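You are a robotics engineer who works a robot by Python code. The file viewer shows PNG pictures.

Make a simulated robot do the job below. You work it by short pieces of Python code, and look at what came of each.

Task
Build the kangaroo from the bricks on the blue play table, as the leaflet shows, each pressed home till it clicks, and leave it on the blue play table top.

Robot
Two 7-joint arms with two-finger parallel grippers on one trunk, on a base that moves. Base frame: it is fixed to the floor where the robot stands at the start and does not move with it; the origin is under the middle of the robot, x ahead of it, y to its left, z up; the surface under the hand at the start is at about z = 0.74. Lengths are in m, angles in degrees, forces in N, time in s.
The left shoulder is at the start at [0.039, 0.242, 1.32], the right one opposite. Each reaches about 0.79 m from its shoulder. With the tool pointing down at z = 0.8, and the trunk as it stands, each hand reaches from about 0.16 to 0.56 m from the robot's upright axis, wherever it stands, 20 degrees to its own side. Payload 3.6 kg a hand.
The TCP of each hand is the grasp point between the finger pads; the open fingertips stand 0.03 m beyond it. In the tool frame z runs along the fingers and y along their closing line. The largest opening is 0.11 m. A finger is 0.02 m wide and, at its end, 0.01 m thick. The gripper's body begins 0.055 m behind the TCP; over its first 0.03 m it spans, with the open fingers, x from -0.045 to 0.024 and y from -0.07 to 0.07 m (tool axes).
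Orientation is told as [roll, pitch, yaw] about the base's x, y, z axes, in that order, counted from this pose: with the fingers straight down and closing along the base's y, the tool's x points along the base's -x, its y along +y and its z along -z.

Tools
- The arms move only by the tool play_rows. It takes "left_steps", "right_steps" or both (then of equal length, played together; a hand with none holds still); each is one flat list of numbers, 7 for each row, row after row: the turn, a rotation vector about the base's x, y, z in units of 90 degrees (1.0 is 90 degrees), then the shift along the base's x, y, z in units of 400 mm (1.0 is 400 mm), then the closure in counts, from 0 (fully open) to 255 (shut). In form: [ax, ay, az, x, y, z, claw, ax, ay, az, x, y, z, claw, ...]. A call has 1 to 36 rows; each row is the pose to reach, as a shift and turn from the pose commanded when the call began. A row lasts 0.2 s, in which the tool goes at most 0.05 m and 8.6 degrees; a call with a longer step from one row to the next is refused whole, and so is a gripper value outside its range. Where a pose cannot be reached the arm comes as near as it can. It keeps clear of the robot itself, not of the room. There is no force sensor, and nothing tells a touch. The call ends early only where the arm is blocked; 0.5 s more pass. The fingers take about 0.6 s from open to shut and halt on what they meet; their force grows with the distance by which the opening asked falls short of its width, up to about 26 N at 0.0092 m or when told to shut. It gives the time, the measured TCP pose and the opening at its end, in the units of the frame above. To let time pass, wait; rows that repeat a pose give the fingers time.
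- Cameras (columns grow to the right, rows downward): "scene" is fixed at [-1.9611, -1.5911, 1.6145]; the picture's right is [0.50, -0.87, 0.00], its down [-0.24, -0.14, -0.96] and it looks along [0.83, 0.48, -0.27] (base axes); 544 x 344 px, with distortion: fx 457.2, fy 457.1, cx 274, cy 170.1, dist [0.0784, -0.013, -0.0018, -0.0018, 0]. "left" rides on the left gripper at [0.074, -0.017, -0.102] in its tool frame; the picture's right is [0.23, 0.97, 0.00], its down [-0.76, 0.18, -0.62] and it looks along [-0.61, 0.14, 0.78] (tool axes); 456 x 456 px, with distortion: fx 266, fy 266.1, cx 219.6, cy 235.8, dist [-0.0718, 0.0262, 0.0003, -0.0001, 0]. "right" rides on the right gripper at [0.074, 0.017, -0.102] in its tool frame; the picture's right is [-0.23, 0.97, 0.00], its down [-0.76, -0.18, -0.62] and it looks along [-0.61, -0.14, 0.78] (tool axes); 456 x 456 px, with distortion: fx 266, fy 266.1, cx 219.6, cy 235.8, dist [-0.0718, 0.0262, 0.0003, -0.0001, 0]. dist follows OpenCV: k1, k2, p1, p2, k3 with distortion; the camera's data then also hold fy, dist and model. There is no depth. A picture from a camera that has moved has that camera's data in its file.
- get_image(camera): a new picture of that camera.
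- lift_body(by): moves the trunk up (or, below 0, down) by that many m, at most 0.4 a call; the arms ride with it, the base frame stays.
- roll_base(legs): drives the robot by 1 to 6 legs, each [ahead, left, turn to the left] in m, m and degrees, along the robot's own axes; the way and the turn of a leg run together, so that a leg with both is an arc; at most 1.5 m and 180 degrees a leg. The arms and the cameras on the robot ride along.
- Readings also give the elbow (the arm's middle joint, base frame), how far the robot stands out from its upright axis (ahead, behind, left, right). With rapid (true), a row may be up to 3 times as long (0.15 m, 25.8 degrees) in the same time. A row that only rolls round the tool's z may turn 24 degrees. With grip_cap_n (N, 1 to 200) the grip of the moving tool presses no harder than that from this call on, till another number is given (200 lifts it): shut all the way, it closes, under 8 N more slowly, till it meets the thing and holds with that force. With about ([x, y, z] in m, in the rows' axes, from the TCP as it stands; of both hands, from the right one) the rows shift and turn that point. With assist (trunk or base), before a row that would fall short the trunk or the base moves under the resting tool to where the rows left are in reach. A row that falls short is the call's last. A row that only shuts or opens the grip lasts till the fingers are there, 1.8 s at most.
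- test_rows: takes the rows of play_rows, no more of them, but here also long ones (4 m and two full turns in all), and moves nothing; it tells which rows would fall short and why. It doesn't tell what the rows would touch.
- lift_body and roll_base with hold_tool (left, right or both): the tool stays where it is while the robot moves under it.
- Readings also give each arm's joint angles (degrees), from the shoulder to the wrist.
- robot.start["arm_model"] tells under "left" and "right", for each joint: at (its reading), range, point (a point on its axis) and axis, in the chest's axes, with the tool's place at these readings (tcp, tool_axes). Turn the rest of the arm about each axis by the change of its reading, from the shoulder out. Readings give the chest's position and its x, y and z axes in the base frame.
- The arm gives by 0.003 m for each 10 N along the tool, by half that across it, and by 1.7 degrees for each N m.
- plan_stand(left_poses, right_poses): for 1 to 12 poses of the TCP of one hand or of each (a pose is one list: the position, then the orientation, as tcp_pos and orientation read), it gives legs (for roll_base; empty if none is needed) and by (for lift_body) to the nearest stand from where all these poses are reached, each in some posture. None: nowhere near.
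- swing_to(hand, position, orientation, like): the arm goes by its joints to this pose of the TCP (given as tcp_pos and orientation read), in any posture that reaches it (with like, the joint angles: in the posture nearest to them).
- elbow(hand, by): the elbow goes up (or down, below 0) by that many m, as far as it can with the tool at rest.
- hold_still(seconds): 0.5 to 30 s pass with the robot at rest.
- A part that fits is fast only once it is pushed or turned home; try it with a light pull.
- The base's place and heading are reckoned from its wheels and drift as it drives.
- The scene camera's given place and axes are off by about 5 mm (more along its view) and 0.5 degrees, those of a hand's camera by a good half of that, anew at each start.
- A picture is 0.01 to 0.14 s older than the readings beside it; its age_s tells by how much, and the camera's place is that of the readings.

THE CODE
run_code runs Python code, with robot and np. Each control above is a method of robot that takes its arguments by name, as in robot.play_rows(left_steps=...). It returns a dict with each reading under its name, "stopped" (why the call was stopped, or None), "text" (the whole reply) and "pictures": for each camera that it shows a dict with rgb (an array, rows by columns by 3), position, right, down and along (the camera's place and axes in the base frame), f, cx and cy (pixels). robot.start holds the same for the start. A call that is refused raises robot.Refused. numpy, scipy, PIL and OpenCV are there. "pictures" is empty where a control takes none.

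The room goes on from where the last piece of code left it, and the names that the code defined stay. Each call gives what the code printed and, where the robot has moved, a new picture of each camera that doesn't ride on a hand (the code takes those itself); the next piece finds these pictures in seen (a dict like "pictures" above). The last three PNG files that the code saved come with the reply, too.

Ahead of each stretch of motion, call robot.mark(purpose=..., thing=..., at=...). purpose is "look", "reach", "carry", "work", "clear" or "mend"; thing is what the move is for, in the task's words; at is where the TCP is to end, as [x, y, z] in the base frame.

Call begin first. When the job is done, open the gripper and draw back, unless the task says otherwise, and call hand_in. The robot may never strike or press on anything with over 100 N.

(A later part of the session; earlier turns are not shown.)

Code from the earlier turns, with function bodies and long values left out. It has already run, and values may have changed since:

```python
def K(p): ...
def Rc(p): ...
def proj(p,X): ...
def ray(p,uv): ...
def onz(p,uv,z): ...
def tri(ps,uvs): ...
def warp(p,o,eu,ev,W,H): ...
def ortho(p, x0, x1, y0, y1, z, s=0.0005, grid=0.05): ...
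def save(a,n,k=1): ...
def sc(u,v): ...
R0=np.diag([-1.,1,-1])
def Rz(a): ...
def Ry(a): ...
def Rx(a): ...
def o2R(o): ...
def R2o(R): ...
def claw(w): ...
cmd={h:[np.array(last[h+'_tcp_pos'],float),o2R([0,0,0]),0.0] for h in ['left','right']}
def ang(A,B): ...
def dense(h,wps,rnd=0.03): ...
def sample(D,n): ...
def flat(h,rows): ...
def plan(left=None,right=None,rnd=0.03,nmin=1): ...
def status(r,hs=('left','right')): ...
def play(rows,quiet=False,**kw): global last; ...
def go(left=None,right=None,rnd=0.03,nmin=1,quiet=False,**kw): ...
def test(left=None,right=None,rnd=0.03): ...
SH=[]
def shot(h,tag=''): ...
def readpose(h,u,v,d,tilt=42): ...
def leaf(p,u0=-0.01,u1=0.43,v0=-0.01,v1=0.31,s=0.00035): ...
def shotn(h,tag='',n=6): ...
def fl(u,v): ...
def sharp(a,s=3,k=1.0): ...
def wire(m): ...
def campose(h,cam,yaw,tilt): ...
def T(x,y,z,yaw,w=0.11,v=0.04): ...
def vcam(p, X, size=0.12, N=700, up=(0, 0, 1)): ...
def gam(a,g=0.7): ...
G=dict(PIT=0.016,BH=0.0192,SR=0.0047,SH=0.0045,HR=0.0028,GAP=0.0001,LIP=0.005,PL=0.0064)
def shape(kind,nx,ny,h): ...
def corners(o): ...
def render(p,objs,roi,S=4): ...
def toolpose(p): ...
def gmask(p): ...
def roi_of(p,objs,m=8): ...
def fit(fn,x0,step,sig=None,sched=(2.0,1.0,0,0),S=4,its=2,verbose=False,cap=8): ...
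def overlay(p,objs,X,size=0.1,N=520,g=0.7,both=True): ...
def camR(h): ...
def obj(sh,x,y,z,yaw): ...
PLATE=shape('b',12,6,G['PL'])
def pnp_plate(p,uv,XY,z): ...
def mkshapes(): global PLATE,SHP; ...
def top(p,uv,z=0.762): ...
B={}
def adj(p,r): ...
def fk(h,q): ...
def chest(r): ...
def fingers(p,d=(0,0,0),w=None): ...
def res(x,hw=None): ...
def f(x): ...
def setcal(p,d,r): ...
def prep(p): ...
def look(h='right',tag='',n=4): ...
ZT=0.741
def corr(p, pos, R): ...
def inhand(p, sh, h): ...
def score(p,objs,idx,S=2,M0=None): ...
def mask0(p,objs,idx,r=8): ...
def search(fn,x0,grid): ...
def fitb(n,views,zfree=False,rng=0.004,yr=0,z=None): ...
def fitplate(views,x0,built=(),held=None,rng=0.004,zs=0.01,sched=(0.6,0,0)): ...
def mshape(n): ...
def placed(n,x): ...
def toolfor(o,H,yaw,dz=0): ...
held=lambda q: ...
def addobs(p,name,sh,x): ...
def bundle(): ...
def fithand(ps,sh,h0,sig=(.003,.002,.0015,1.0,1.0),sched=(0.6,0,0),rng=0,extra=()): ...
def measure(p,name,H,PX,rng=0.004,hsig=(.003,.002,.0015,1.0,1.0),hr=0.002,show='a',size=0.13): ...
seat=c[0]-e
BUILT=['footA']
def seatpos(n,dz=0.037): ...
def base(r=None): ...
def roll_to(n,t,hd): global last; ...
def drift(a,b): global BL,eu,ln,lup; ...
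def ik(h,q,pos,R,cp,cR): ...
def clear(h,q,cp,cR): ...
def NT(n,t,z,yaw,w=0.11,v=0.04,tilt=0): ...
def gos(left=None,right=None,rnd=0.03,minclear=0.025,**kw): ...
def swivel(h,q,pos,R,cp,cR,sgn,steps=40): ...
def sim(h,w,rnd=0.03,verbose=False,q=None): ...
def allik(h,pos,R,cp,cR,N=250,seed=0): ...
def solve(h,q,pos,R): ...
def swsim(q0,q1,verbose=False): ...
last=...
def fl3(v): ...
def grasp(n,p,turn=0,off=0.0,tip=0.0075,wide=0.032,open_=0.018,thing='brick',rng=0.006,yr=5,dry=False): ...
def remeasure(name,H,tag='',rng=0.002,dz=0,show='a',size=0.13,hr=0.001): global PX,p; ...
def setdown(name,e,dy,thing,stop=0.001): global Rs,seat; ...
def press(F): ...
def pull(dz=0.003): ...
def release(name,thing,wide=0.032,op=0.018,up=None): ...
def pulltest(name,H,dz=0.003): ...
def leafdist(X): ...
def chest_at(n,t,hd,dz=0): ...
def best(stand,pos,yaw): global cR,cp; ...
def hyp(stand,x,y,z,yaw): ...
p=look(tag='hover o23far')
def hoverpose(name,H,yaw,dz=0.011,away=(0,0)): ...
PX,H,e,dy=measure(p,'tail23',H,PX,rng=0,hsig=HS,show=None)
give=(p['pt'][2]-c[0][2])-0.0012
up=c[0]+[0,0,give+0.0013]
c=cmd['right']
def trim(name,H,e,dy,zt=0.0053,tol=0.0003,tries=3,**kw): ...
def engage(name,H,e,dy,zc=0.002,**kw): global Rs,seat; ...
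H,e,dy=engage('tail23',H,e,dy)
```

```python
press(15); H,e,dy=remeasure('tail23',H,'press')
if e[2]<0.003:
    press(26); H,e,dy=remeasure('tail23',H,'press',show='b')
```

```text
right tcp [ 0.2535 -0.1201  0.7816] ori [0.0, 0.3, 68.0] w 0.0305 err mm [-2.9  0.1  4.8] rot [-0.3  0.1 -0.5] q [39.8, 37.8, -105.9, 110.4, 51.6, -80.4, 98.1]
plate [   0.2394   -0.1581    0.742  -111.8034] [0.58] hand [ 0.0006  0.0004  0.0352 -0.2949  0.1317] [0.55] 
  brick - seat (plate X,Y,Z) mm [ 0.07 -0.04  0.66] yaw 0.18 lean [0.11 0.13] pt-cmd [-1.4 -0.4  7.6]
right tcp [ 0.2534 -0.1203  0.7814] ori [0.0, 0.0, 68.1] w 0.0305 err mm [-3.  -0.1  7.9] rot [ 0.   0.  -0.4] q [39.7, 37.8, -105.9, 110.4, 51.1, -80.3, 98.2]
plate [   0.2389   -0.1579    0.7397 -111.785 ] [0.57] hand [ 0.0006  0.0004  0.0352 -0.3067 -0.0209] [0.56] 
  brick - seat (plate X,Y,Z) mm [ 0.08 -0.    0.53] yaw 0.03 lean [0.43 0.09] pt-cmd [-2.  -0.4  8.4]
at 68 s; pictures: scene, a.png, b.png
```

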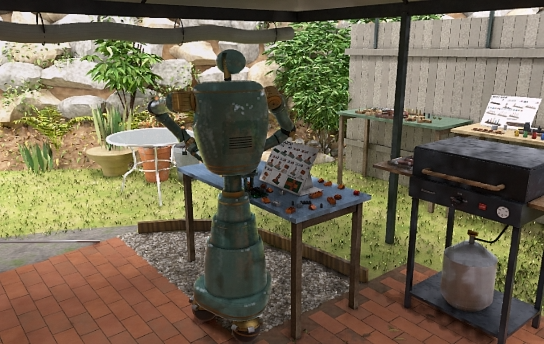

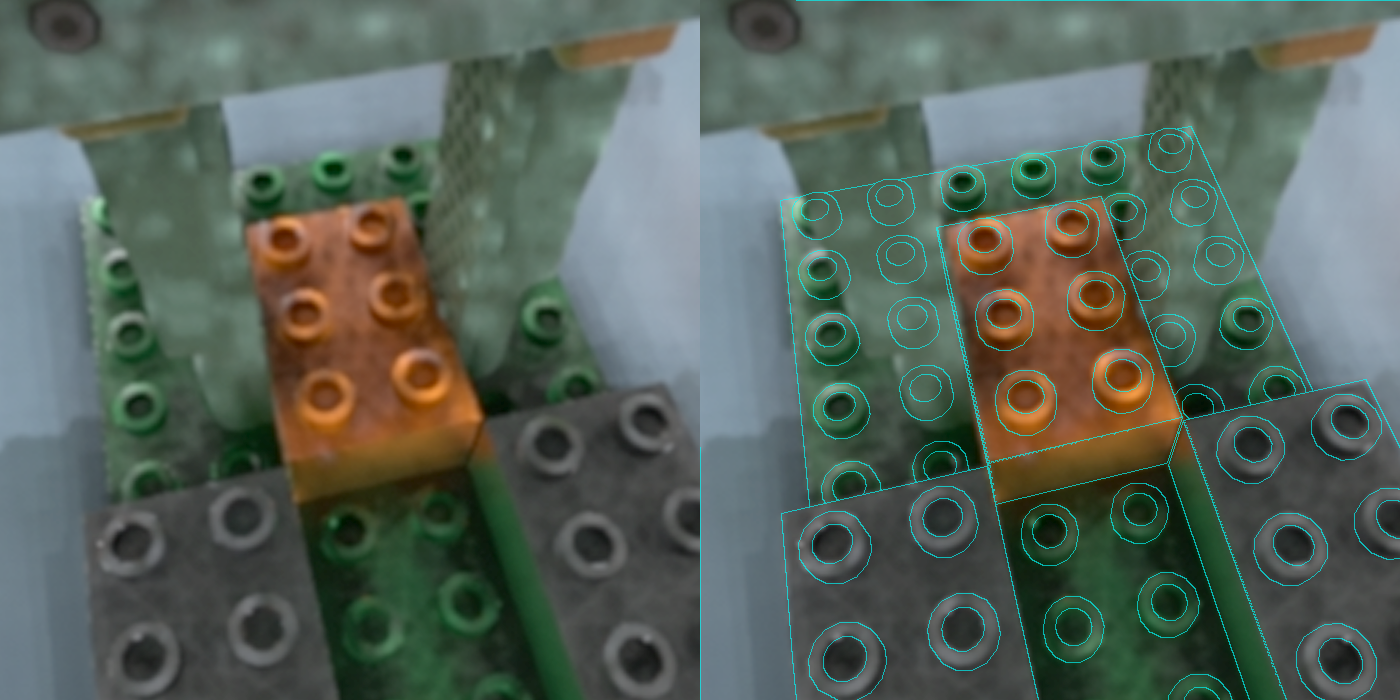

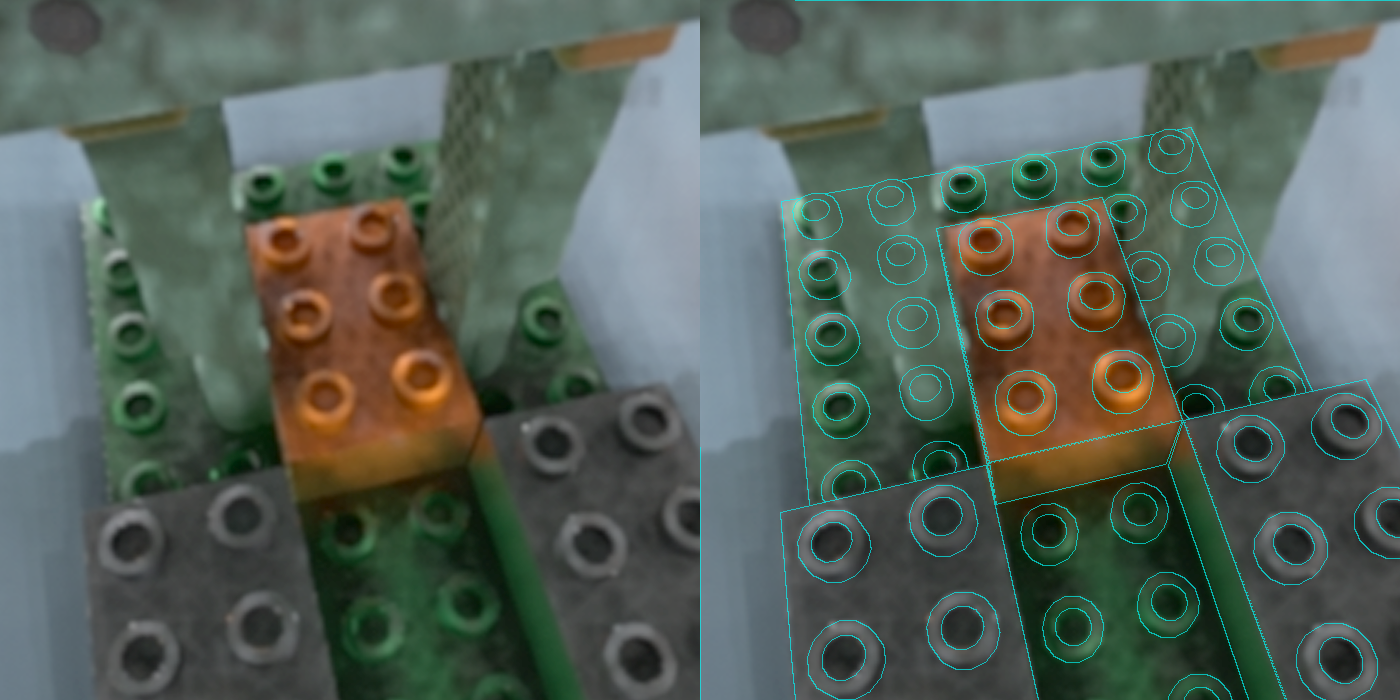

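```python
H,e2=pulltest('tail23',H)
if e2[2]-e[2]<0.0005: release('tail23','orange 2x3 brick',op=0.014)
cp,cR=chest(last); o=B['s22far']; print(o); c=cmd['right']
w=[[c[0]+[0,0,0.04],c[1],c[2]],NT(0.42,0.0,0.98,95,0.06),NT(0.53,0.03,1.10,112,0.06),NT(0.73,0.12,1.10,128,0.06),T(o[1],o[2],1.0,o[4],0.06),T(o[1],o[2],0.85,o[4],0.06,0.03)]
sim('right',w+[T(o[1],o[2],0.778,o[4],0.06)],0.045); test(right=w+[T(o[1],o[2],0.778,o[4],0.06)],rnd=0.045)
```

```text
right tcp [ 0.2554 -0.1201  0.7847] ori [0.2, 0.2, 68.2] w 0.0305 err mm [-1.   0.1  0.4] rot [-0.1  0.3 -0.3] q [39.8, 38.1, -105.7, 111.1, 51.7, -80.8, 98.2]
plate [   0.239    -0.1565    0.7443 -111.7652] [0.61] hand [ 0.0006  0.0004  0.0352 -0.3011 -0.0531] [0.56] 
  brick - seat (plate X,Y,Z) mm [ 0.17 -0.04  0.19] yaw -0.01 lean [0.1  0.25] pt-cmd [-1.8  1.1  1.8]
['s22', np.float64(0.6414280323955006), np.float64(-0.42689895322570254), np.float64(0.7410000013380498), np.float64(132.24143256687069)]
min clearance arm,wrist,hand [0.065 0.096 0.059] end [0.065 0.101 0.114] elbow [ 0.504 -0.407  1.222] q [  54.   69. -133.   55.  163.  -27. -129.]
28 rows: every row is in reach
at 70 s; pictures: scene, c.png
```

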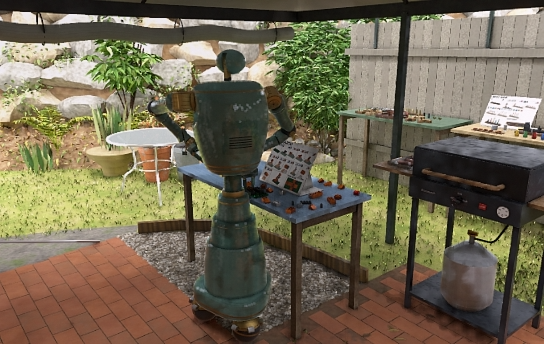

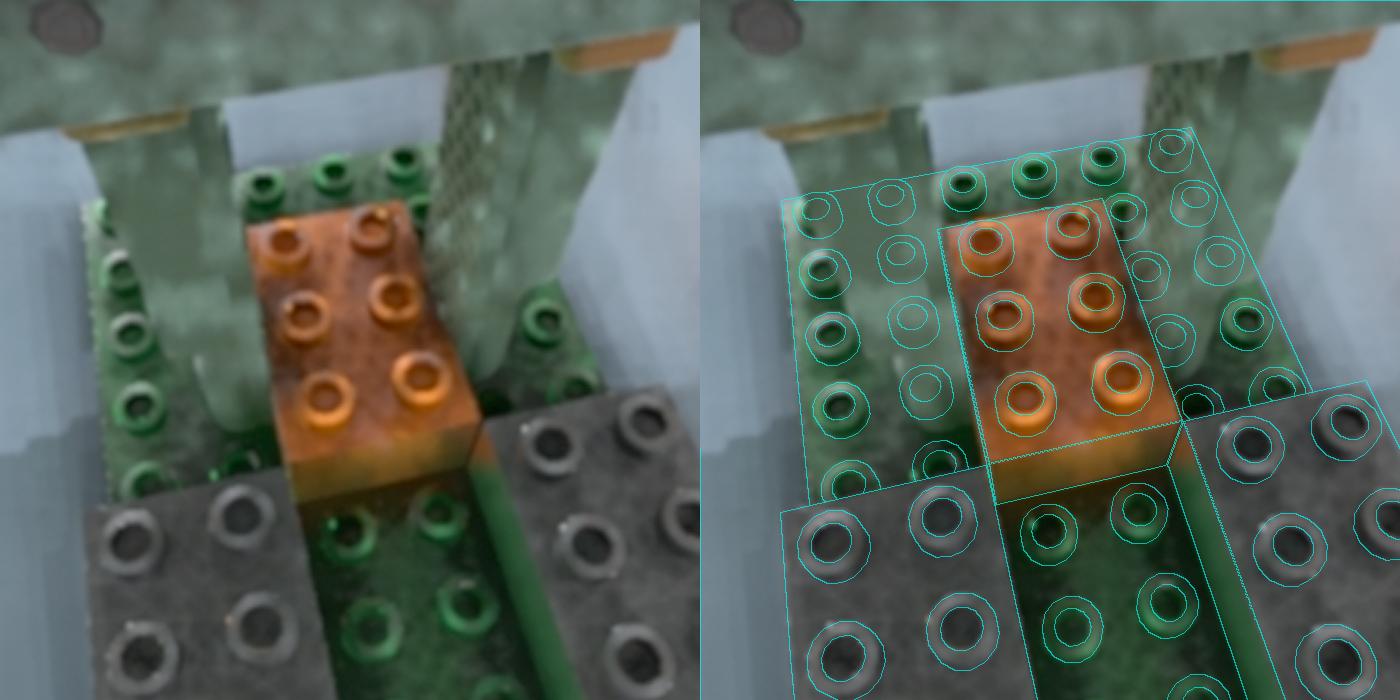

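```python
robot.mark(purpose='reach',thing='orange 2x2 slope',at=fl3([o[1],o[2],0.778]))
gos(right=w,rnd=0.045); print(clear('right',last['right_joint angles'],*chest(last)))
p=look(tag='hover s22far'); save(p['rgb'][::-1,::-1],'c',1.5)
print(grasp('s22far',p,dry=True))
```

```text
right tcp [ 0.6386 -0.4268  0.849 ] ori [0.2, 0.2, 131.7] w 0.0597 err mm [-2.8  0.1 -1. ] rot [-0.3  0.  -0.5] q [76.2, 85.9, -137.4, 74.4, 125.5, -33.9, -99.0]
(array([0.09744743, 0.09313039, 0.07583662]), array([ 0.48919121, -0.4635597 ,  1.28521119]))
s22far [  0.6406  -0.4256   0.741  132.9855] [0.52] free z 0.7394
(array([ 0.6445292, -0.4247867,  0.7775   ]), array([[ 0.68181334, -0.73152619,  0.        ],
       [-0.73152619, -0.68181334,  0.        ],
       [ 0.        ,  0.        , -1.        ]]))
at 76 s; pictures: scene, c.png, a.png
```

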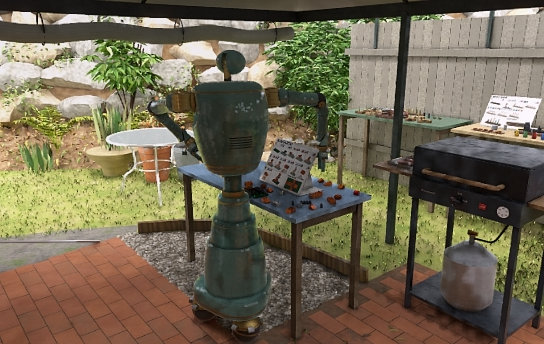

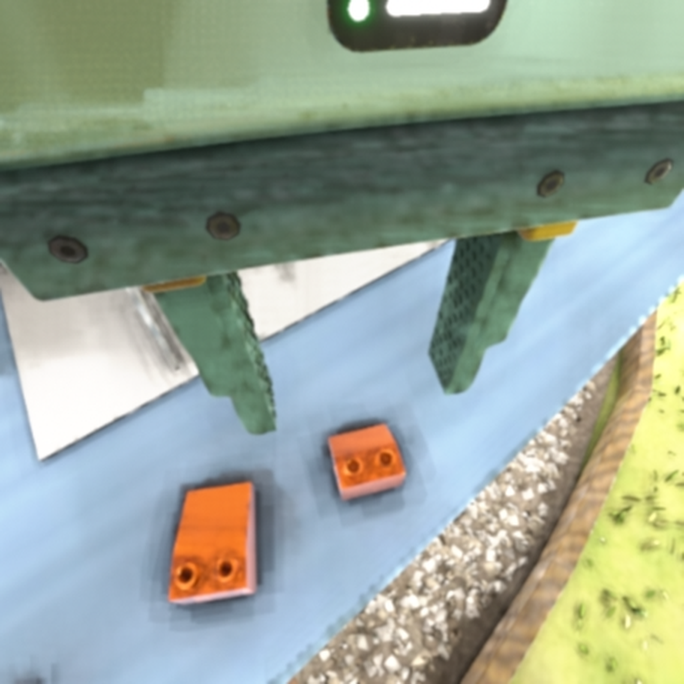

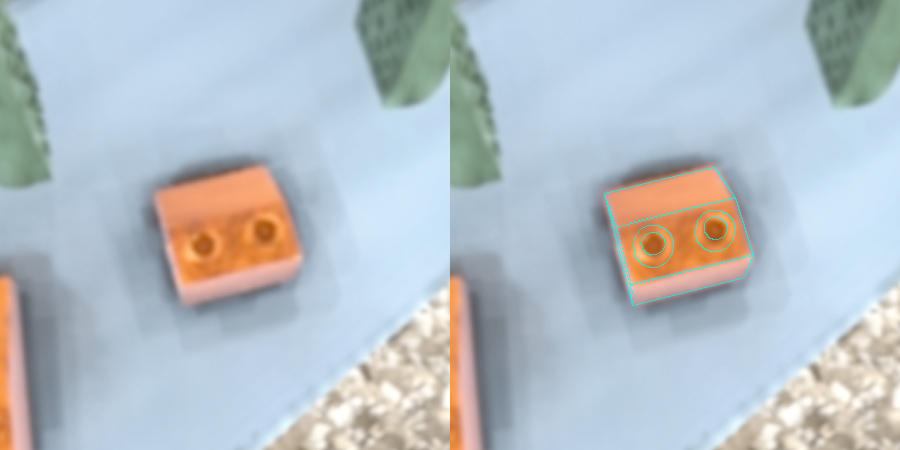

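```python
B['s32far']=['s32',*onz(p,[(455-215/1.5,455-545/1.5)],0.756)[0][:2],ZT,120]
x,s,rr=fitb('s32far',[p],rng=0.008,yr=10); B['s32far'][1:]=list(x); print('s32far',x,rr)
HS=(.002,.001,.0001,0.1,0.5)
H=grasp('s22far',p,off=-0.002,thing='orange 2x2 slope'); H[2]=0.0374; H[3]=-0.35
H=fithand([SH[-1]],SHP['s22'],H,sig=HS,rng=0.002)[0]; print(H.round(4))
pos,R=hoverpose('tailtip',H,PX[3]+180,dz=0.009,away=(-0.004,0))
c=cmd['right']; yw=R2o(c[1])[2]
w=[[c[0]+[0,0,0.05],c[1],255,0.03],[c[0]+[0,0,0.22],c[1],255],NT(0.72,0.11,1.11,124,0),NT(0.53,0.0,1.11,105,0),NT(0.42,-0.05,0.99,90,0),[pos+[0.005,0.005,0.07],R,255],[pos,R,255,0.02]]
sim('right',w,0.04)
robot.mark(purpose='carry',thing='orange 2x2 slope',at=fl3(pos-[0,0,0.009]))
gos(right=w,rnd=0.04)
H,e,dy=remeasure('tailtip',H,'hover',rng=0.004,size=0.14,show='c')
```

```text
s32far [  0.5992257   -0.49267343   0.74099999 128.54304395] [0.4]
s22far [  0.6406  -0.4256   0.741  132.9952] [0.52] free z 0.7395
right tcp [ 0.6431 -0.4269  0.777 ] ori [0.3, 0.0, 132.7] w 0.0306 err mm [-2.8 -0.7 -0.5] rot [-0.2  0.2 -0.3] q [44.2, 71.3, -116.2, 54.3, 148.9, -30.7, -119.8]
in hand [-2.4000e-03  2.0000e-04  3.7300e-02 -1.4118e+00  4.8970e-01] [0.56]
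[-2.300e-03  2.000e-04  3.750e-02 -6.381e-01  8.166e-01]
min clearance arm,wrist,hand [0.067 0.1   0.069] end [0.067 0.186 0.138] elbow [ 0.44  -0.291  1.088] q [ 34.  37. -92. 108.  57. -87.  90.]
right tcp [ 0.2683 -0.0813  0.7911] ori [0.3, 0.1, 68.1] w 0.0304 err mm [-1.1  0.8 -0.5] rot [ 0.   0.3 -0.1] q [25.5, 36.0, -81.0, 108.0, 55.7, -91.7, 84.9]
plate [   0.24     -0.1574    0.7416 -111.9998] [0.67] hand [-2.4000e-03  6.0000e-04  3.7400e-02 -4.8060e-01  1.4815e+00] [0.7] 
  brick - seat (plate X,Y,Z) mm [-3.38 -3.19  8.36] yaw 1.74 lean [0.44 0.38] pt-cmd [-1.3  0.7  2.1]
at 85 s; pictures: scene, a.png, b.png, c.png
```

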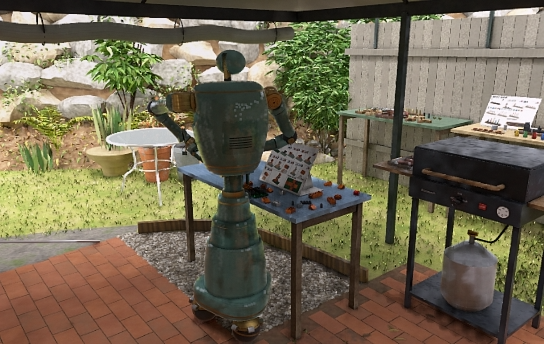

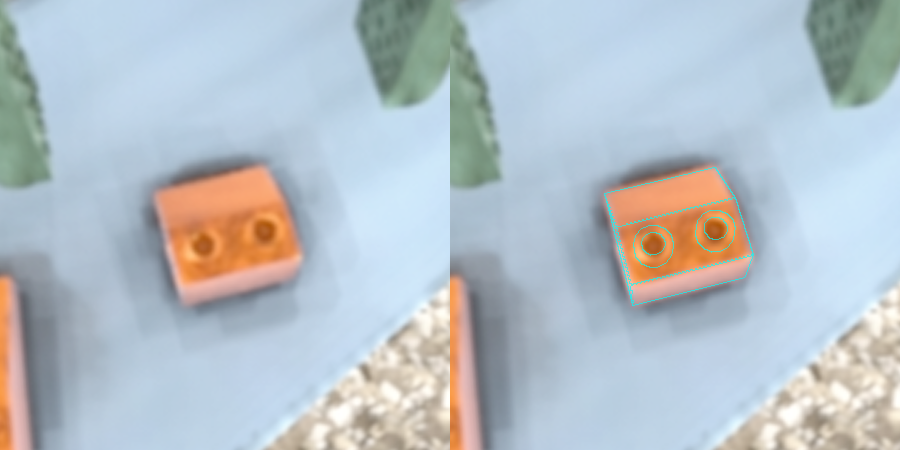

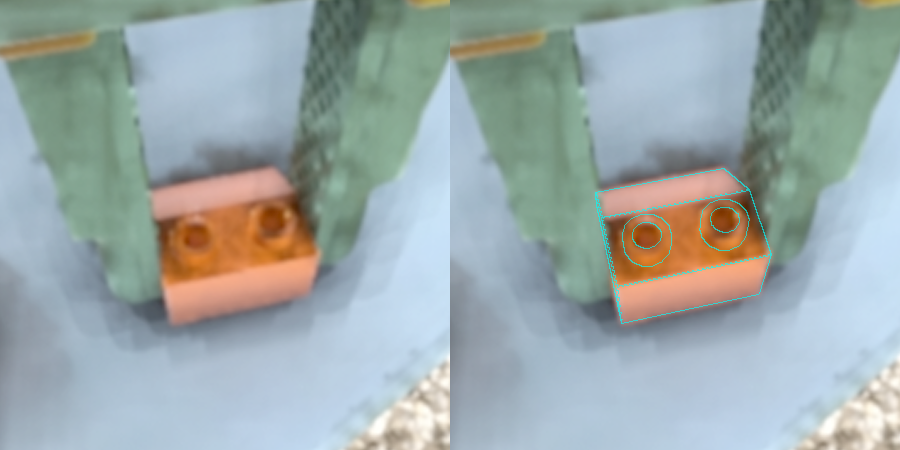

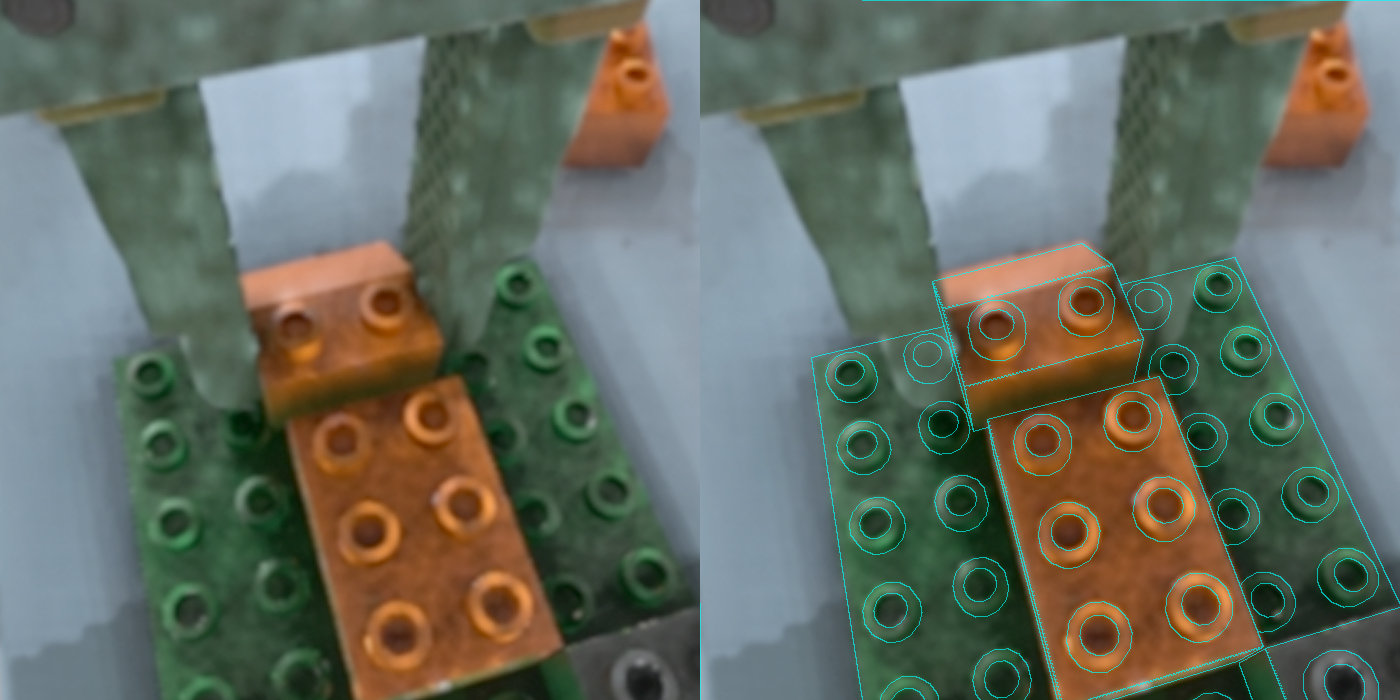

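```python
HS=(.002,.00005,.0001,0.05,0.05)
gp=[q for q in SH if q['tag']=='grip s22far'][0]
def f(x):
    G['LIP']=x[0]; sh=shape('s',2,2,G['BH'])
    o=[obj(PLATE,*PX)]+[placed(m,PX) for m in BUILT]; h=[x[1],0.0004,x[2],-0.35,0.05]
    return [(gp,[inhand(gp,sh,h)],[0]),(p,[inhand(p,sh,h)]+o,[0])]
x,s,rr=fit(f,[0.006,-0.0023,0.0374],[.0005,.00015,.0003],sig=[.003,.003,.0001],sched=(0.5,0,0),S=6,its=3); print(x,s,rr)
# side view of the slope that lies beside the plate
sv_=[q for q in SH if q['tag'] in('hover footB','set footB','after footA','standB') and q['h']=='right']
G['LIP']=0.0064; mkshapes(); B['s22l']=['s22',0.306,-0.233,ZT,-88]
for q in sv_:
    x,s,rr=fitb('s22l',[q],rng=0.006,yr=10)
    def f(y):
        G['LIP']=y[0]; return [(q,[obj(shape('s',2,2,G['BH']),y[1],y[2],ZT,y[3])],[0])]
    y,s,rr=fit(f,[0.0064,x[0],x[1],x[3]],[.0005,.0002,.0002,.5],sched=(0.5,0,0),S=6,its=3); print(q['tag'],y.round(4),s.round(4),rr)
    if q['tag']=='standB': B['s22l'][1:]=[y[1],y[2],ZT,y[3]]
```

```text
[ 0.00679761 -0.00180357  0.03758466] [7.88112656e-05 5.90548952e-05 8.73515493e-05] [0.58, 0.52]
after footA [ 6.30000e-03  3.07900e-01 -2.33400e-01 -9.71111e+01] [7.000e-04 1.000e-04 1.000e-04 3.692e-01] [0.56]
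standB [ 4.50000e-03  3.07000e-01 -2.35600e-01 -9.84978e+01] [7.000e-04 1.000e-04 1.000e-04 2.203e-01] [0.48]
hover footB [ 5.90000e-03  3.07100e-01 -2.34500e-01 -9.75619e+01] [0.0003 0.     0.     0.1727] [0.58]
set footB [ 6.10000e-03  3.06800e-01 -2.33900e-01 -9.79584e+01] [0.0002 0.     0.     0.151 ] [0.56]
at 85 s; pictures: none, as the robot has not moved
```

```python
G['LIP']=0.0064; mkshapes()
def remeasure(name,H,tag='',rng=0.002,dz=0,show='a',size=0.13,hr=0.001,new=True):
    global PX,p
    if new: p=look(tag=tag+' '+name)
    H=np.array(H); k=round(H[4]/90); H[4]=k*90+0.05; H[1]=0.0004; H[3]=[-0.35,0,0.35,0][k%4]
    x,h,e,dy=measure(p,name,H,PX+[0,0,dz,0],rng=rng,hsig=HS,hr=hr,show=show,size=size)
    if not dz: PX=x
    return h,e,dy
def fithand(ps,sh,h0,sig=(.003,.002,.0015,1.0,1.0),sched=(0.6,0,0),rng=0,extra=()):
    f=lambda x:[(p,[inhand(p,sh,x)]+list(extra),[0]) for p in ps]
    if rng: g=np.arange(-rng,rng+1e-6,0.001); h0,_=search(f,h0,[(0,g)])
    return fit(f,h0,[.00015,.00015,.0003,.5,.3],sig=sig,sched=sched,S=6,its=3,cap=4)
H[2]=0.0374
H,e,dy=remeasure('tailtip',H,new=False,rng=0)
robot.mark(purpose='work',thing='orange 2x2 slope',at=fl3(cmd['right'][0]-e))
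H,e,dy=trim('tailtip',H,e,dy)
H,e,dy=engage('tailtip',H,e,dy,show='b')
```

```text
plate [   0.24     -0.1574    0.7416 -111.9971] [0.67] hand [-0.0015  0.0004  0.0372 -0.3887  0.0706] [0.54] 
  brick - seat (plate X,Y,Z) mm [-2.56 -3.07  8.56] yaw 0.33 lean [0.35 0.36] pt-cmd [-1.3  0.7  2.1]
plate [   0.239    -0.1577    0.741  -112.0194] [0.68] hand [-0.0019  0.0004  0.0372 -0.3513  0.0548] [0.56] 
  brick - seat (plate X,Y,Z) mm [ 0.17 -0.51  5.51] yaw -0.13 lean [0.34 0.42] pt-cmd [-2.9  0.1  1.7]
plate [   0.2392   -0.1566    0.7407 -112.0374] [0.66] hand [-0.0018  0.0004  0.0371 -0.3308  0.0537] [0.5] 
  brick - seat (plate X,Y,Z) mm [-0.49  0.4   5.1 ] yaw -0.08 lean [0.3  0.44] pt-cmd [-2.1  1.5  1.2]
plate [   0.2383   -0.1582    0.7405 -112.1156] [0.69] hand [-0.0019  0.0004  0.0371 -0.3507  0.0565] [0.57] 
  brick - seat (plate X,Y,Z) mm [ 0.44 -0.3   5.19] yaw -0.18 lean [0.41 0.44] pt-cmd [-3.4 -0.5  0.9]
right tcp [ 0.2696 -0.0872  0.7857] ori [0.3, 0.1, 67.7] w 0.0304 err mm [-2.  -1.4  0.3] rot [ 0.   0.3 -0.4] q [24.9, 36.5, -81.1, 107.5, 54.7, -90.4, 84.6]
plate [   0.2401   -0.1582    0.7416 -112.0438] [0.69] hand [-0.0019  0.0004  0.0371 -0.3505  0.0567] [0.53] 
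  brick - seat (plate X,Y,Z) mm [ 0.07 -0.06  3.74] yaw -0.22 lean [0.32 0.4 ] pt-cmd [-1.7 -0.3  3.5]
at 87 s; pictures: scene, a.png, b.png
```

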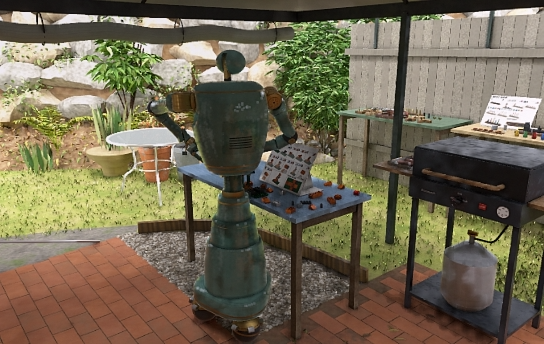

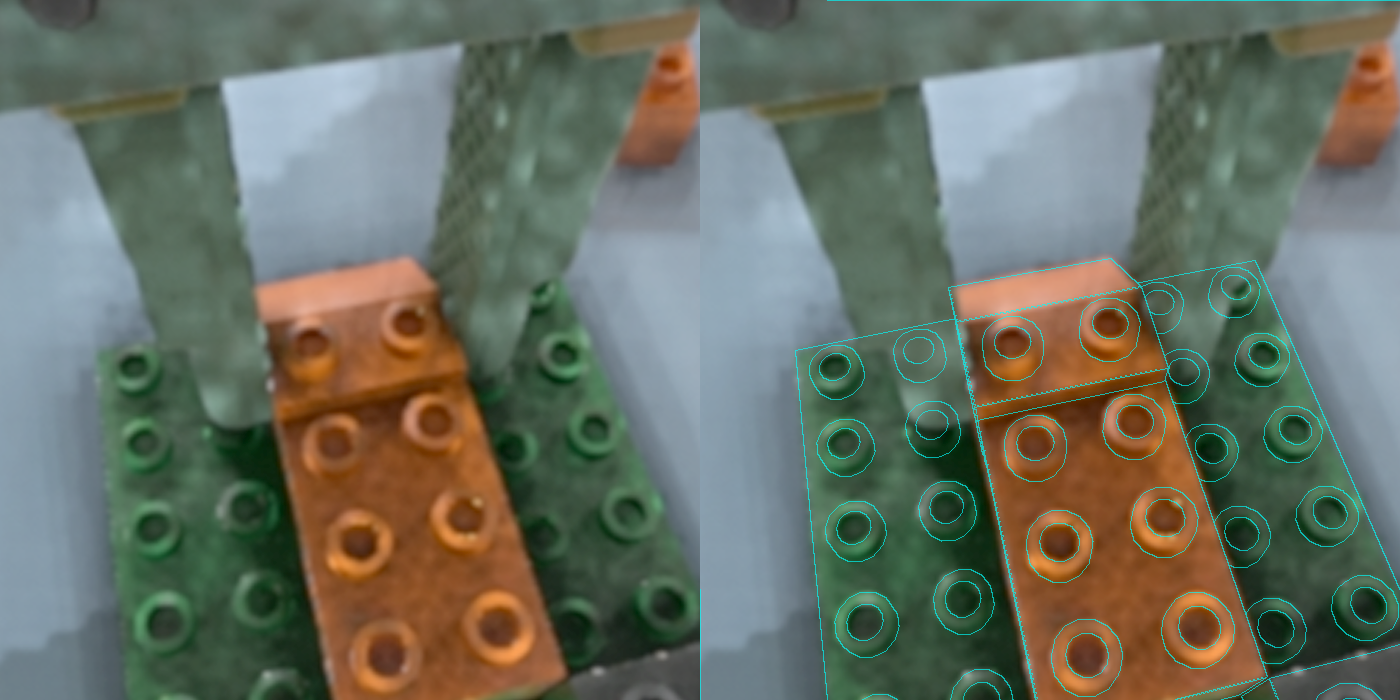

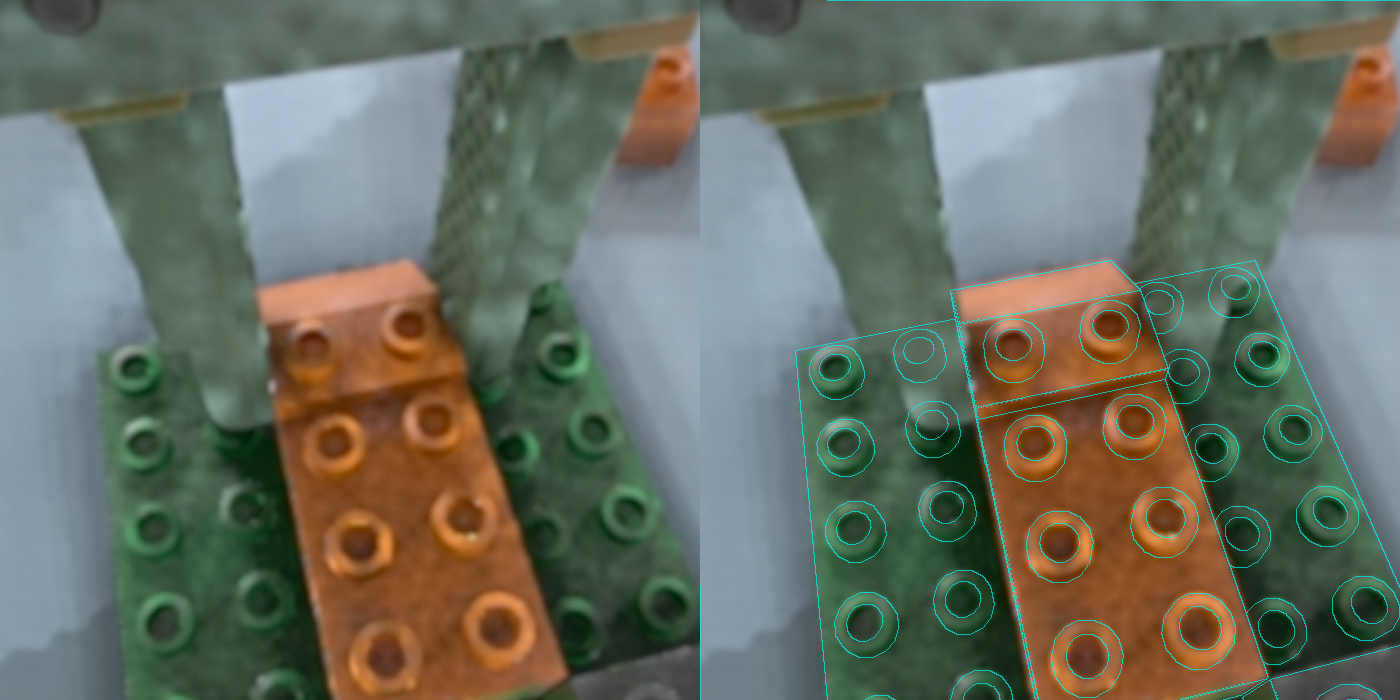

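```python
def trim(name,H,e,dy,zt=0.0054,tol=0.00055,tries=3,**kw):
    for i in range(tries):
        L=np.linalg.norm(e[:2])
        if L<tol and abs(dy)<0.45 and e[2]<zt+0.0015: break
        g=max(0.6,(L-0.0003)/max(L,1e-6))
        c=cmd['right']; tgt=c[0]-e*[g,g,1]+[0,0,zt]; Rn=Rz(-dy)@c[1]
        go(right=[[tgt,Rn,255,0.005]],quiet=True,nmin=2)
        H,e,dy=remeasure(name,H,'trim',**kw)
    return H,e,dy
HS=(.002,.00005,.0003,0.05,0.05)
press(9); H,e,dy=remeasure('tailtip',H,'press')
if e[2]<0.003:
    press(19); H,e,dy=remeasure('tailtip',H,'press',show='b')
    if e[2]<0.001: H,e2=pulltest('tailtip',H)
```

```text
right tcp [ 0.2694 -0.0867  0.7842] ori [0.3, 0.1, 67.7] w 0.0304 err mm [-2.2 -0.9  3.5] rot [ 0.   0.3 -0.4] q [24.7, 36.3, -81.1, 106.9, 54.4, -89.8, 84.2]
plate [   0.2397   -0.159     0.7406 -111.8157] [0.67] hand [-0.0019  0.0004  0.0372 -0.3507  0.06  ] [0.34] 
  brick - seat (plate X,Y,Z) mm [ 0.01 -0.03  0.66] yaw -0.22 lean [0.41 0.36] pt-cmd [-2.4 -1.   4.2]
right tcp [ 0.2693 -0.0867  0.7842] ori [0.3, 0.1, 67.7] w 0.0304 err mm [-2.3 -0.9  6.5] rot [ 0.   0.3 -0.4] q [24.8, 36.2, -81.0, 106.7, 54.4, -89.8, 84.0]
plate [   0.2397   -0.1589    0.7406 -111.7787] [0.68] hand [-0.002   0.0004  0.0372 -0.3513  0.0557] [0.33] 
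  brick - seat (plate X,Y,Z) mm [-0.02 -0.02  0.66] yaw -0.25 lean [0.41 0.35] pt-cmd [-2.4 -0.9  7.2]
right tcp [ 0.2694 -0.0868  0.7867] ori [0.4, -0.1, 67.7] w 0.0304 err mm [-2.2 -1.   0.3] rot [ 0.2  0.3 -0.4] q [24.7, 36.5, -80.9, 107.5, 54.5, -90.3, 84.5]
plate [   0.2404   -0.1573    0.7433 -112.0455] [0.69] hand [-0.002   0.0004  0.0372 -0.35    0.052 ] [0.33] 
  brick - seat (plate X,Y,Z) mm [-0.03 -0.06  0.68] yaw -0.20 lean [0.44 0.39] pt-cmd [-1.4  0.5  1.3]
at 90 s; pictures: scene, a.png, b.png, c.png
```

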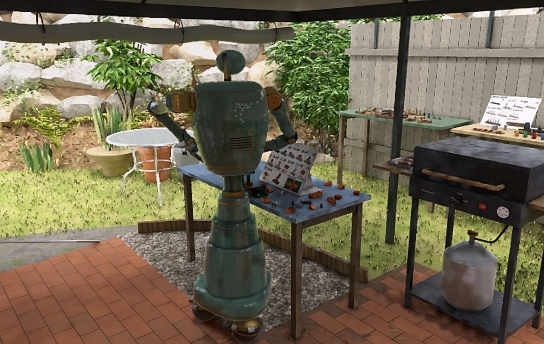

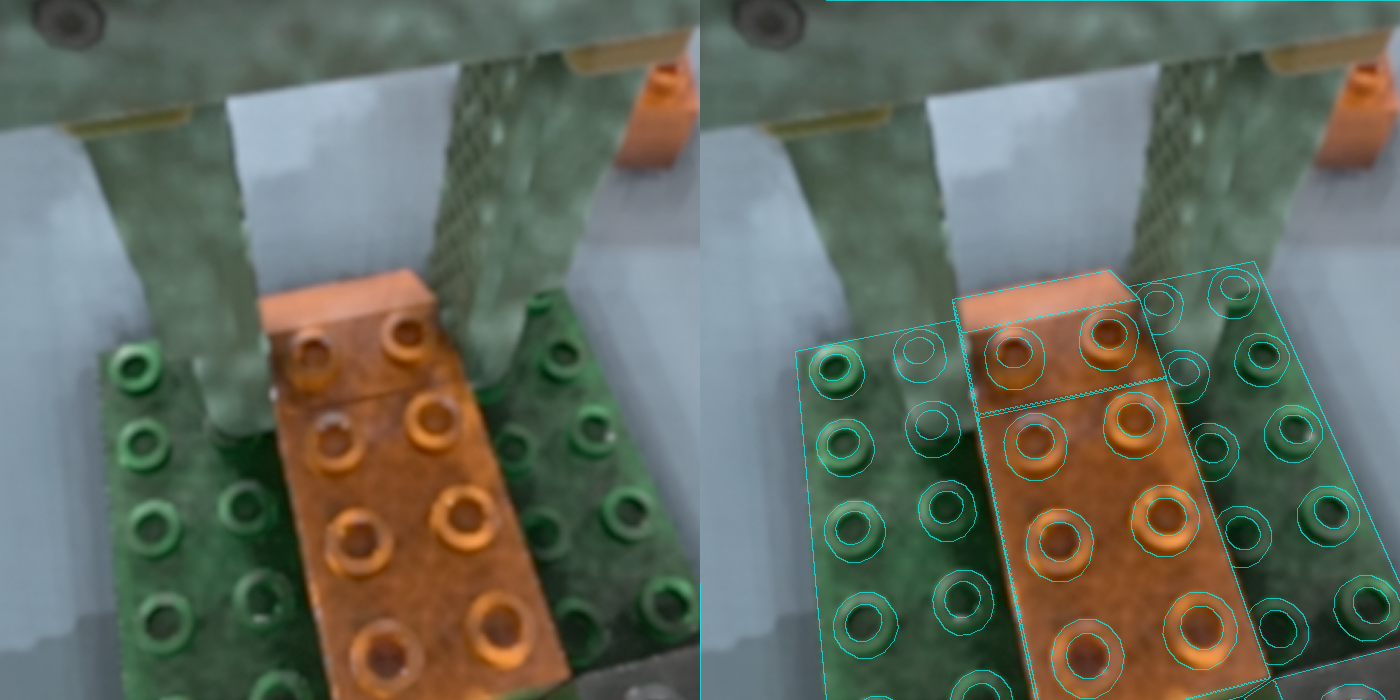

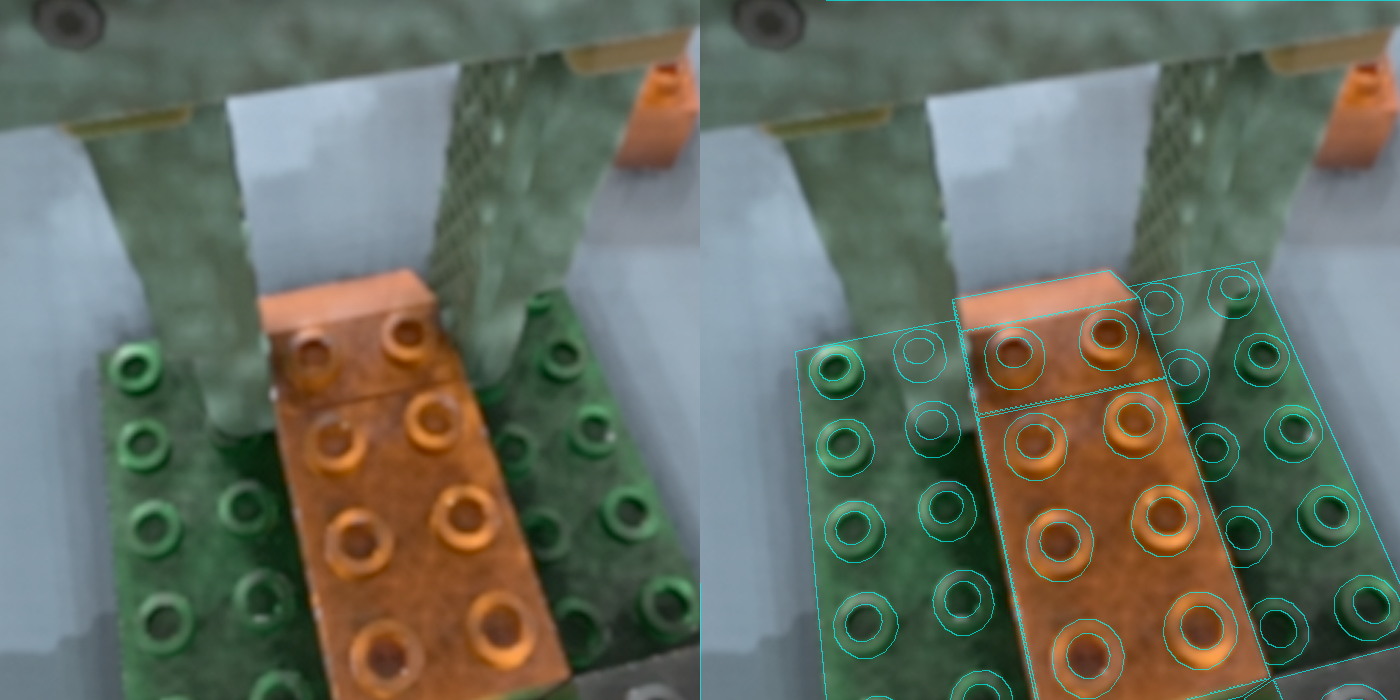

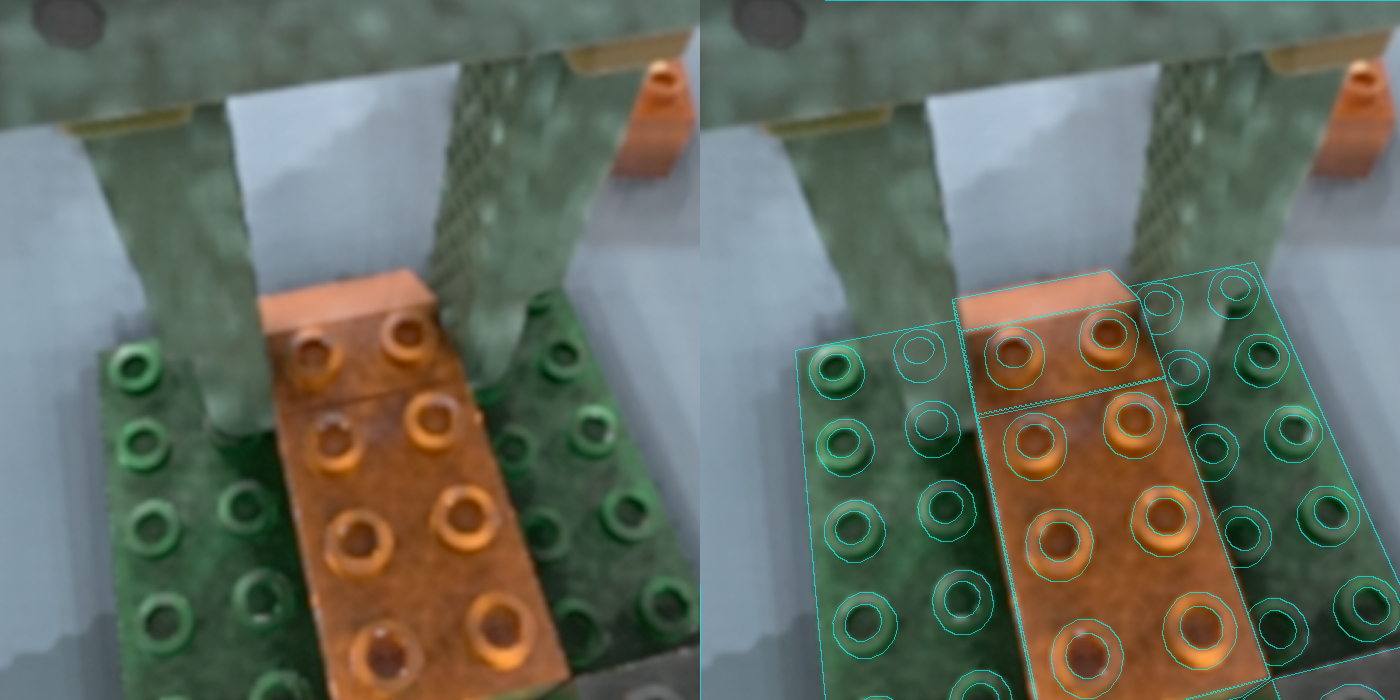

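```python
release('tailtip','orange 2x2 slope',op=0.014)
cp,cR=chest(last); o=B['s32far']; c=cmd['right']
w=[[c[0]+[0,0,0.04],c[1],c[2]],NT(0.42,0.0,0.98,95,0.06),NT(0.53,0.05,1.10,112,0.06),NT(0.72,0.19,1.10,125,0.06),T(o[1],o[2],1.0,o[4],0.06),T(o[1],o[2],0.85,o[4],0.06,0.03)]
sim('right',w+[T(o[1],o[2],0.778,o[4],0.06)],0.045); test(right=w+[T(o[1],o[2],0.778,o[4],0.06)],rnd=0.045)
robot.mark(purpose='reach',thing='orange 3x2 slope',at=fl3([o[1],o[2],0.778]))
gos(right=w,rnd=0.045); print(clear('right',last['right_joint angles'],*chest(last)))
p=look(tag='hover s32far')
print(grasp('s32far',p,off=-0.005,dry=True))
```

```text
min clearance arm,wrist,hand [0.059 0.085 0.057] end [0.06  0.091 0.103] elbow [ 0.482 -0.452  1.23 ] q [  35.   77. -115.   60.  164.  -23. -137.]
28 rows: right hand would fall short: row 10 (row 10: joint 4 at its end (1 is at the shoulder); short by 0.04 m and 4.0 degrees; another posture of the arm reaches the last pose; with assist the robot looks for a place from which the rows are in reach)
Traceback (most recent call last):
  File "code66", line 7, in <module>
    gos(right=w,rnd=0.045); print(clear('right',last['right_joint angles'],*chest(last)))
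    ~~~^^^^^^^^^^^^^^^^^^^
  File "code36", line 8, in gos
    if 'every row is in reach' not in r['text']: raise RuntimeError('not moved: '+r['text'])
                                                 ^^^^^^^^^^^^^^^^^^^^^^^^^^^^^^^^^^^^^^^^^^^
RuntimeError: not moved: right hand would fall short: row 10 (row 10: joint 4 at its end (1 is at the shoulder); short by 0.029 m and 3.0 degrees; another posture of the arm reaches the last pose; with assist the robot looks for a place from which the rows are in reach)
at 91 s; pictures: scene
```

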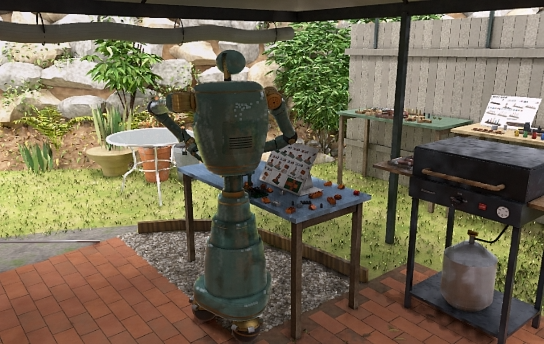

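```python
w=[[c[0]+[0,0,0.04],c[1],c[2]],NT(0.42,-0.04,0.98,95,0.06),NT(0.54,0.0,1.10,112,0.06),NT(0.72,0.17,1.10,125,0.06),T(o[1],o[2],1.0,o[4],0.06),T(o[1],o[2],0.85,o[4],0.06,0.03)]
sim('right',w+[T(o[1],o[2],0.778,o[4],0.06)],0.045); test(right=w+[T(o[1],o[2],0.778,o[4],0.06)],rnd=0.045)
gos(right=w,rnd=0.045); print(clear('right',last['right_joint angles'],*chest(last)))
p=look(tag='hover s32far')
print(grasp('s32far',p,off=-0.005,dry=True))
```

```text
min clearance arm,wrist,hand [0.059 0.085 0.057] end [0.06  0.091 0.103] elbow [ 0.482 -0.452  1.23 ] q [  35.   77. -115.   60.  164.  -23. -137.]
29 rows: every row is in reach
right tcp [ 0.5974 -0.4925  0.849 ] ori [0.4, -0.1, 128.1] w 0.0596 err mm [-1.8  0.2 -1. ] rot [-0.2  0.4 -0.4] q [71.8, 92.9, -139.5, 77.5, 130.9, -27.5, -108.9]
(array([0.08929526, 0.08390336, 0.06516163]), array([ 0.46632111, -0.49635555,  1.29706184]))
s32far [  0.599   -0.4926   0.741  128.2097] [0.44] free z 0.7407
(array([ 0.6061224 , -0.49590828,  0.7775    ]), array([[ 0.6185411 , -0.78575245,  0.        ],
       [-0.78575245, -0.6185411 ,  0.        ],
       [ 0.        ,  0.        , -1.        ]]))
at 97 s; pictures: scene, a.png
```

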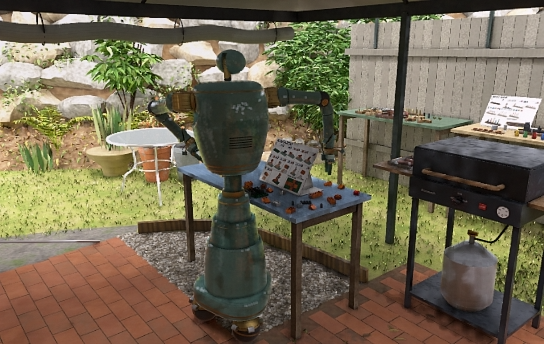

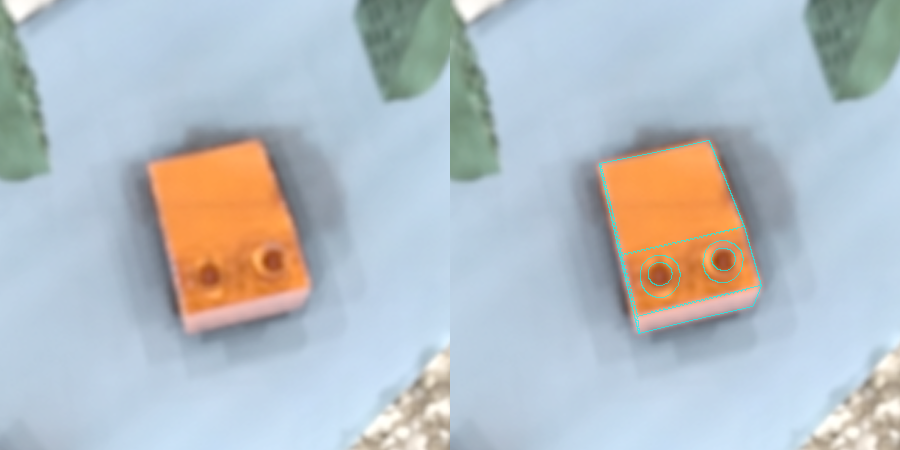

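```python
HS0=(.002,.00005,.0001,0.05,0.05); HS1=(.002,.00005,.0003,0.05,0.05)
def grasp(n,p,turn=0,off=0.0,tip=0.0075,wide=0.032,open_=0.018,thing='brick',rng=0.006,yr=5,dry=False,yaw=None):
    x,s,rr=fitb(n,[p],rng=rng,yr=yr); B[n][1:]=list(x); xz=fitb(n,[p],True,rng=0)[0]; print(n,x.round(4),rr,'free z %.4f'%xz[2])
    o=obj(SHP[B[n][0]],*x); save(overlay(p,[o],x[:3]+[0,0,.01],0.12,400),'a')
    if rr[0]>0.8 or abs(xz[2]-ZT)>0.006: raise RuntimeError('doubtful fit')
    R=Rz(x[3]+turn if yaw is None else yaw)@R0; pos=np.array([x[0],x[1],ZT+0.03+tip])-R[:,0]*off+(p['cmd'][0]-p['pt'])*[1,1,0]+[0,0,-0.001]
    if ang(R,cmd['right'][1])>25: raise RuntimeError('big turn')
    if dry: return pos,R
    robot.mark(purpose='reach',thing=thing,at=fl3(pos))
    c=cmd['right']; w=[[pos+[0,0,min(0.03,(c[0][2]-pos[2])*0.7)],R,claw(wide+open_),0.035],[pos,R,claw(wide+open_),0.02]]
    gos(right=w,rnd=0.012,quiet=True)
    play({'right':[[pos,R,255]]})
    g=look(tag='grip '+n); k=round(-turn/90); H=np.array([off,0.0004,0.03+tip-0.0001,[-0.35,0,0.35,0][k%4],k*90+0.05])
    H,s,rr=fithand([g],SHP[B[n][0]],H,sig=HS0,rng=0.004); print('in hand',H.round(4),rr)
    o=inhand(g,SHP[B[n][0]],H); save(overlay(g,[o],o[2]+[0,0,.01],0.1,400),'b')
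    if not (wide-0.004<last['right_width']<wide+0.001): raise RuntimeError('odd width')
    return H
H=grasp('s32far',p,off=-0.002,tip=0.0045,thing='orange 3x2 slope')
pos,R=hoverpose('tailsl',H,PX[3]+180,dz=0.009,away=(0.001,0))
c=cmd['right']
w=[[c[0]+[0,0,0.05],c[1],255,0.03],[c[0]+[0,0,0.22],c[1],255],NT(0.72,0.16,1.11,122,0),NT(0.54,-0.01,1.11,105,0),NT(0.42,-0.05,0.99,90,0),[pos+[0.005,0.005,0.06],R,255],[pos,R,255,0.02]]
sim('right',w,0.04)
robot.mark(purpose='carry',thing='orange 3x2 slope',at=fl3(pos-[0,0,0.009]))
gos(right=w,rnd=0.04)
HS=HS0; H,e,dy=remeasure('tailsl',H,'hover',rng=0.004,size=0.14,show='c')
```

```text
s32far [  0.599   -0.4925   0.741  128.1464] [0.43] free z 0.7405
right tcp [ 0.602  -0.4935  0.7736] ori [0.2, 0.0, 127.7] w 0.0309 err mm [-2.3  0.  -0.9] rot [-0.1  0.2 -0.4] q [33.0, 76.7, -113.2, 59.2, 164.7, -23.7, -135.6]
in hand [-0.0022  0.0004  0.0345 -0.3613  0.08  ] [0.58]
min clearance arm,wrist,hand [0.049 0.09  0.061] end [0.078 0.191 0.136] elbow [ 0.348 -0.395  1.044] q [  -1.   34.  -55.  118.   48. -105.   75.]
Traceback (most recent call last):
  File "code68", line 25, in <module>
    gos(right=w,rnd=0.04)
    ~~~^^^^^^^^^^^^^^^^^^
  File "code36", line 8, in gos
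    if 'every row is in reach' not in r['text']: raise RuntimeError('not moved: '+r['text'])
                                                 ^^^^^^^^^^^^^^^^^^^^^^^^^^^^^^^^^^^^^^^^^^^
RuntimeError: not moved: right hand would fall short: row 22, 23, 24, 25, 26, 27, 28, 29 (row 22: joint 1, 2 at its end (1 is at the shoulder); short by 0.01 m and 1.0 degrees; another posture of the arm reaches the last pose; with assist the robot looks for a place from which the rows are in reach)
at 99 s; pictures: scene, a.png, b.png
```

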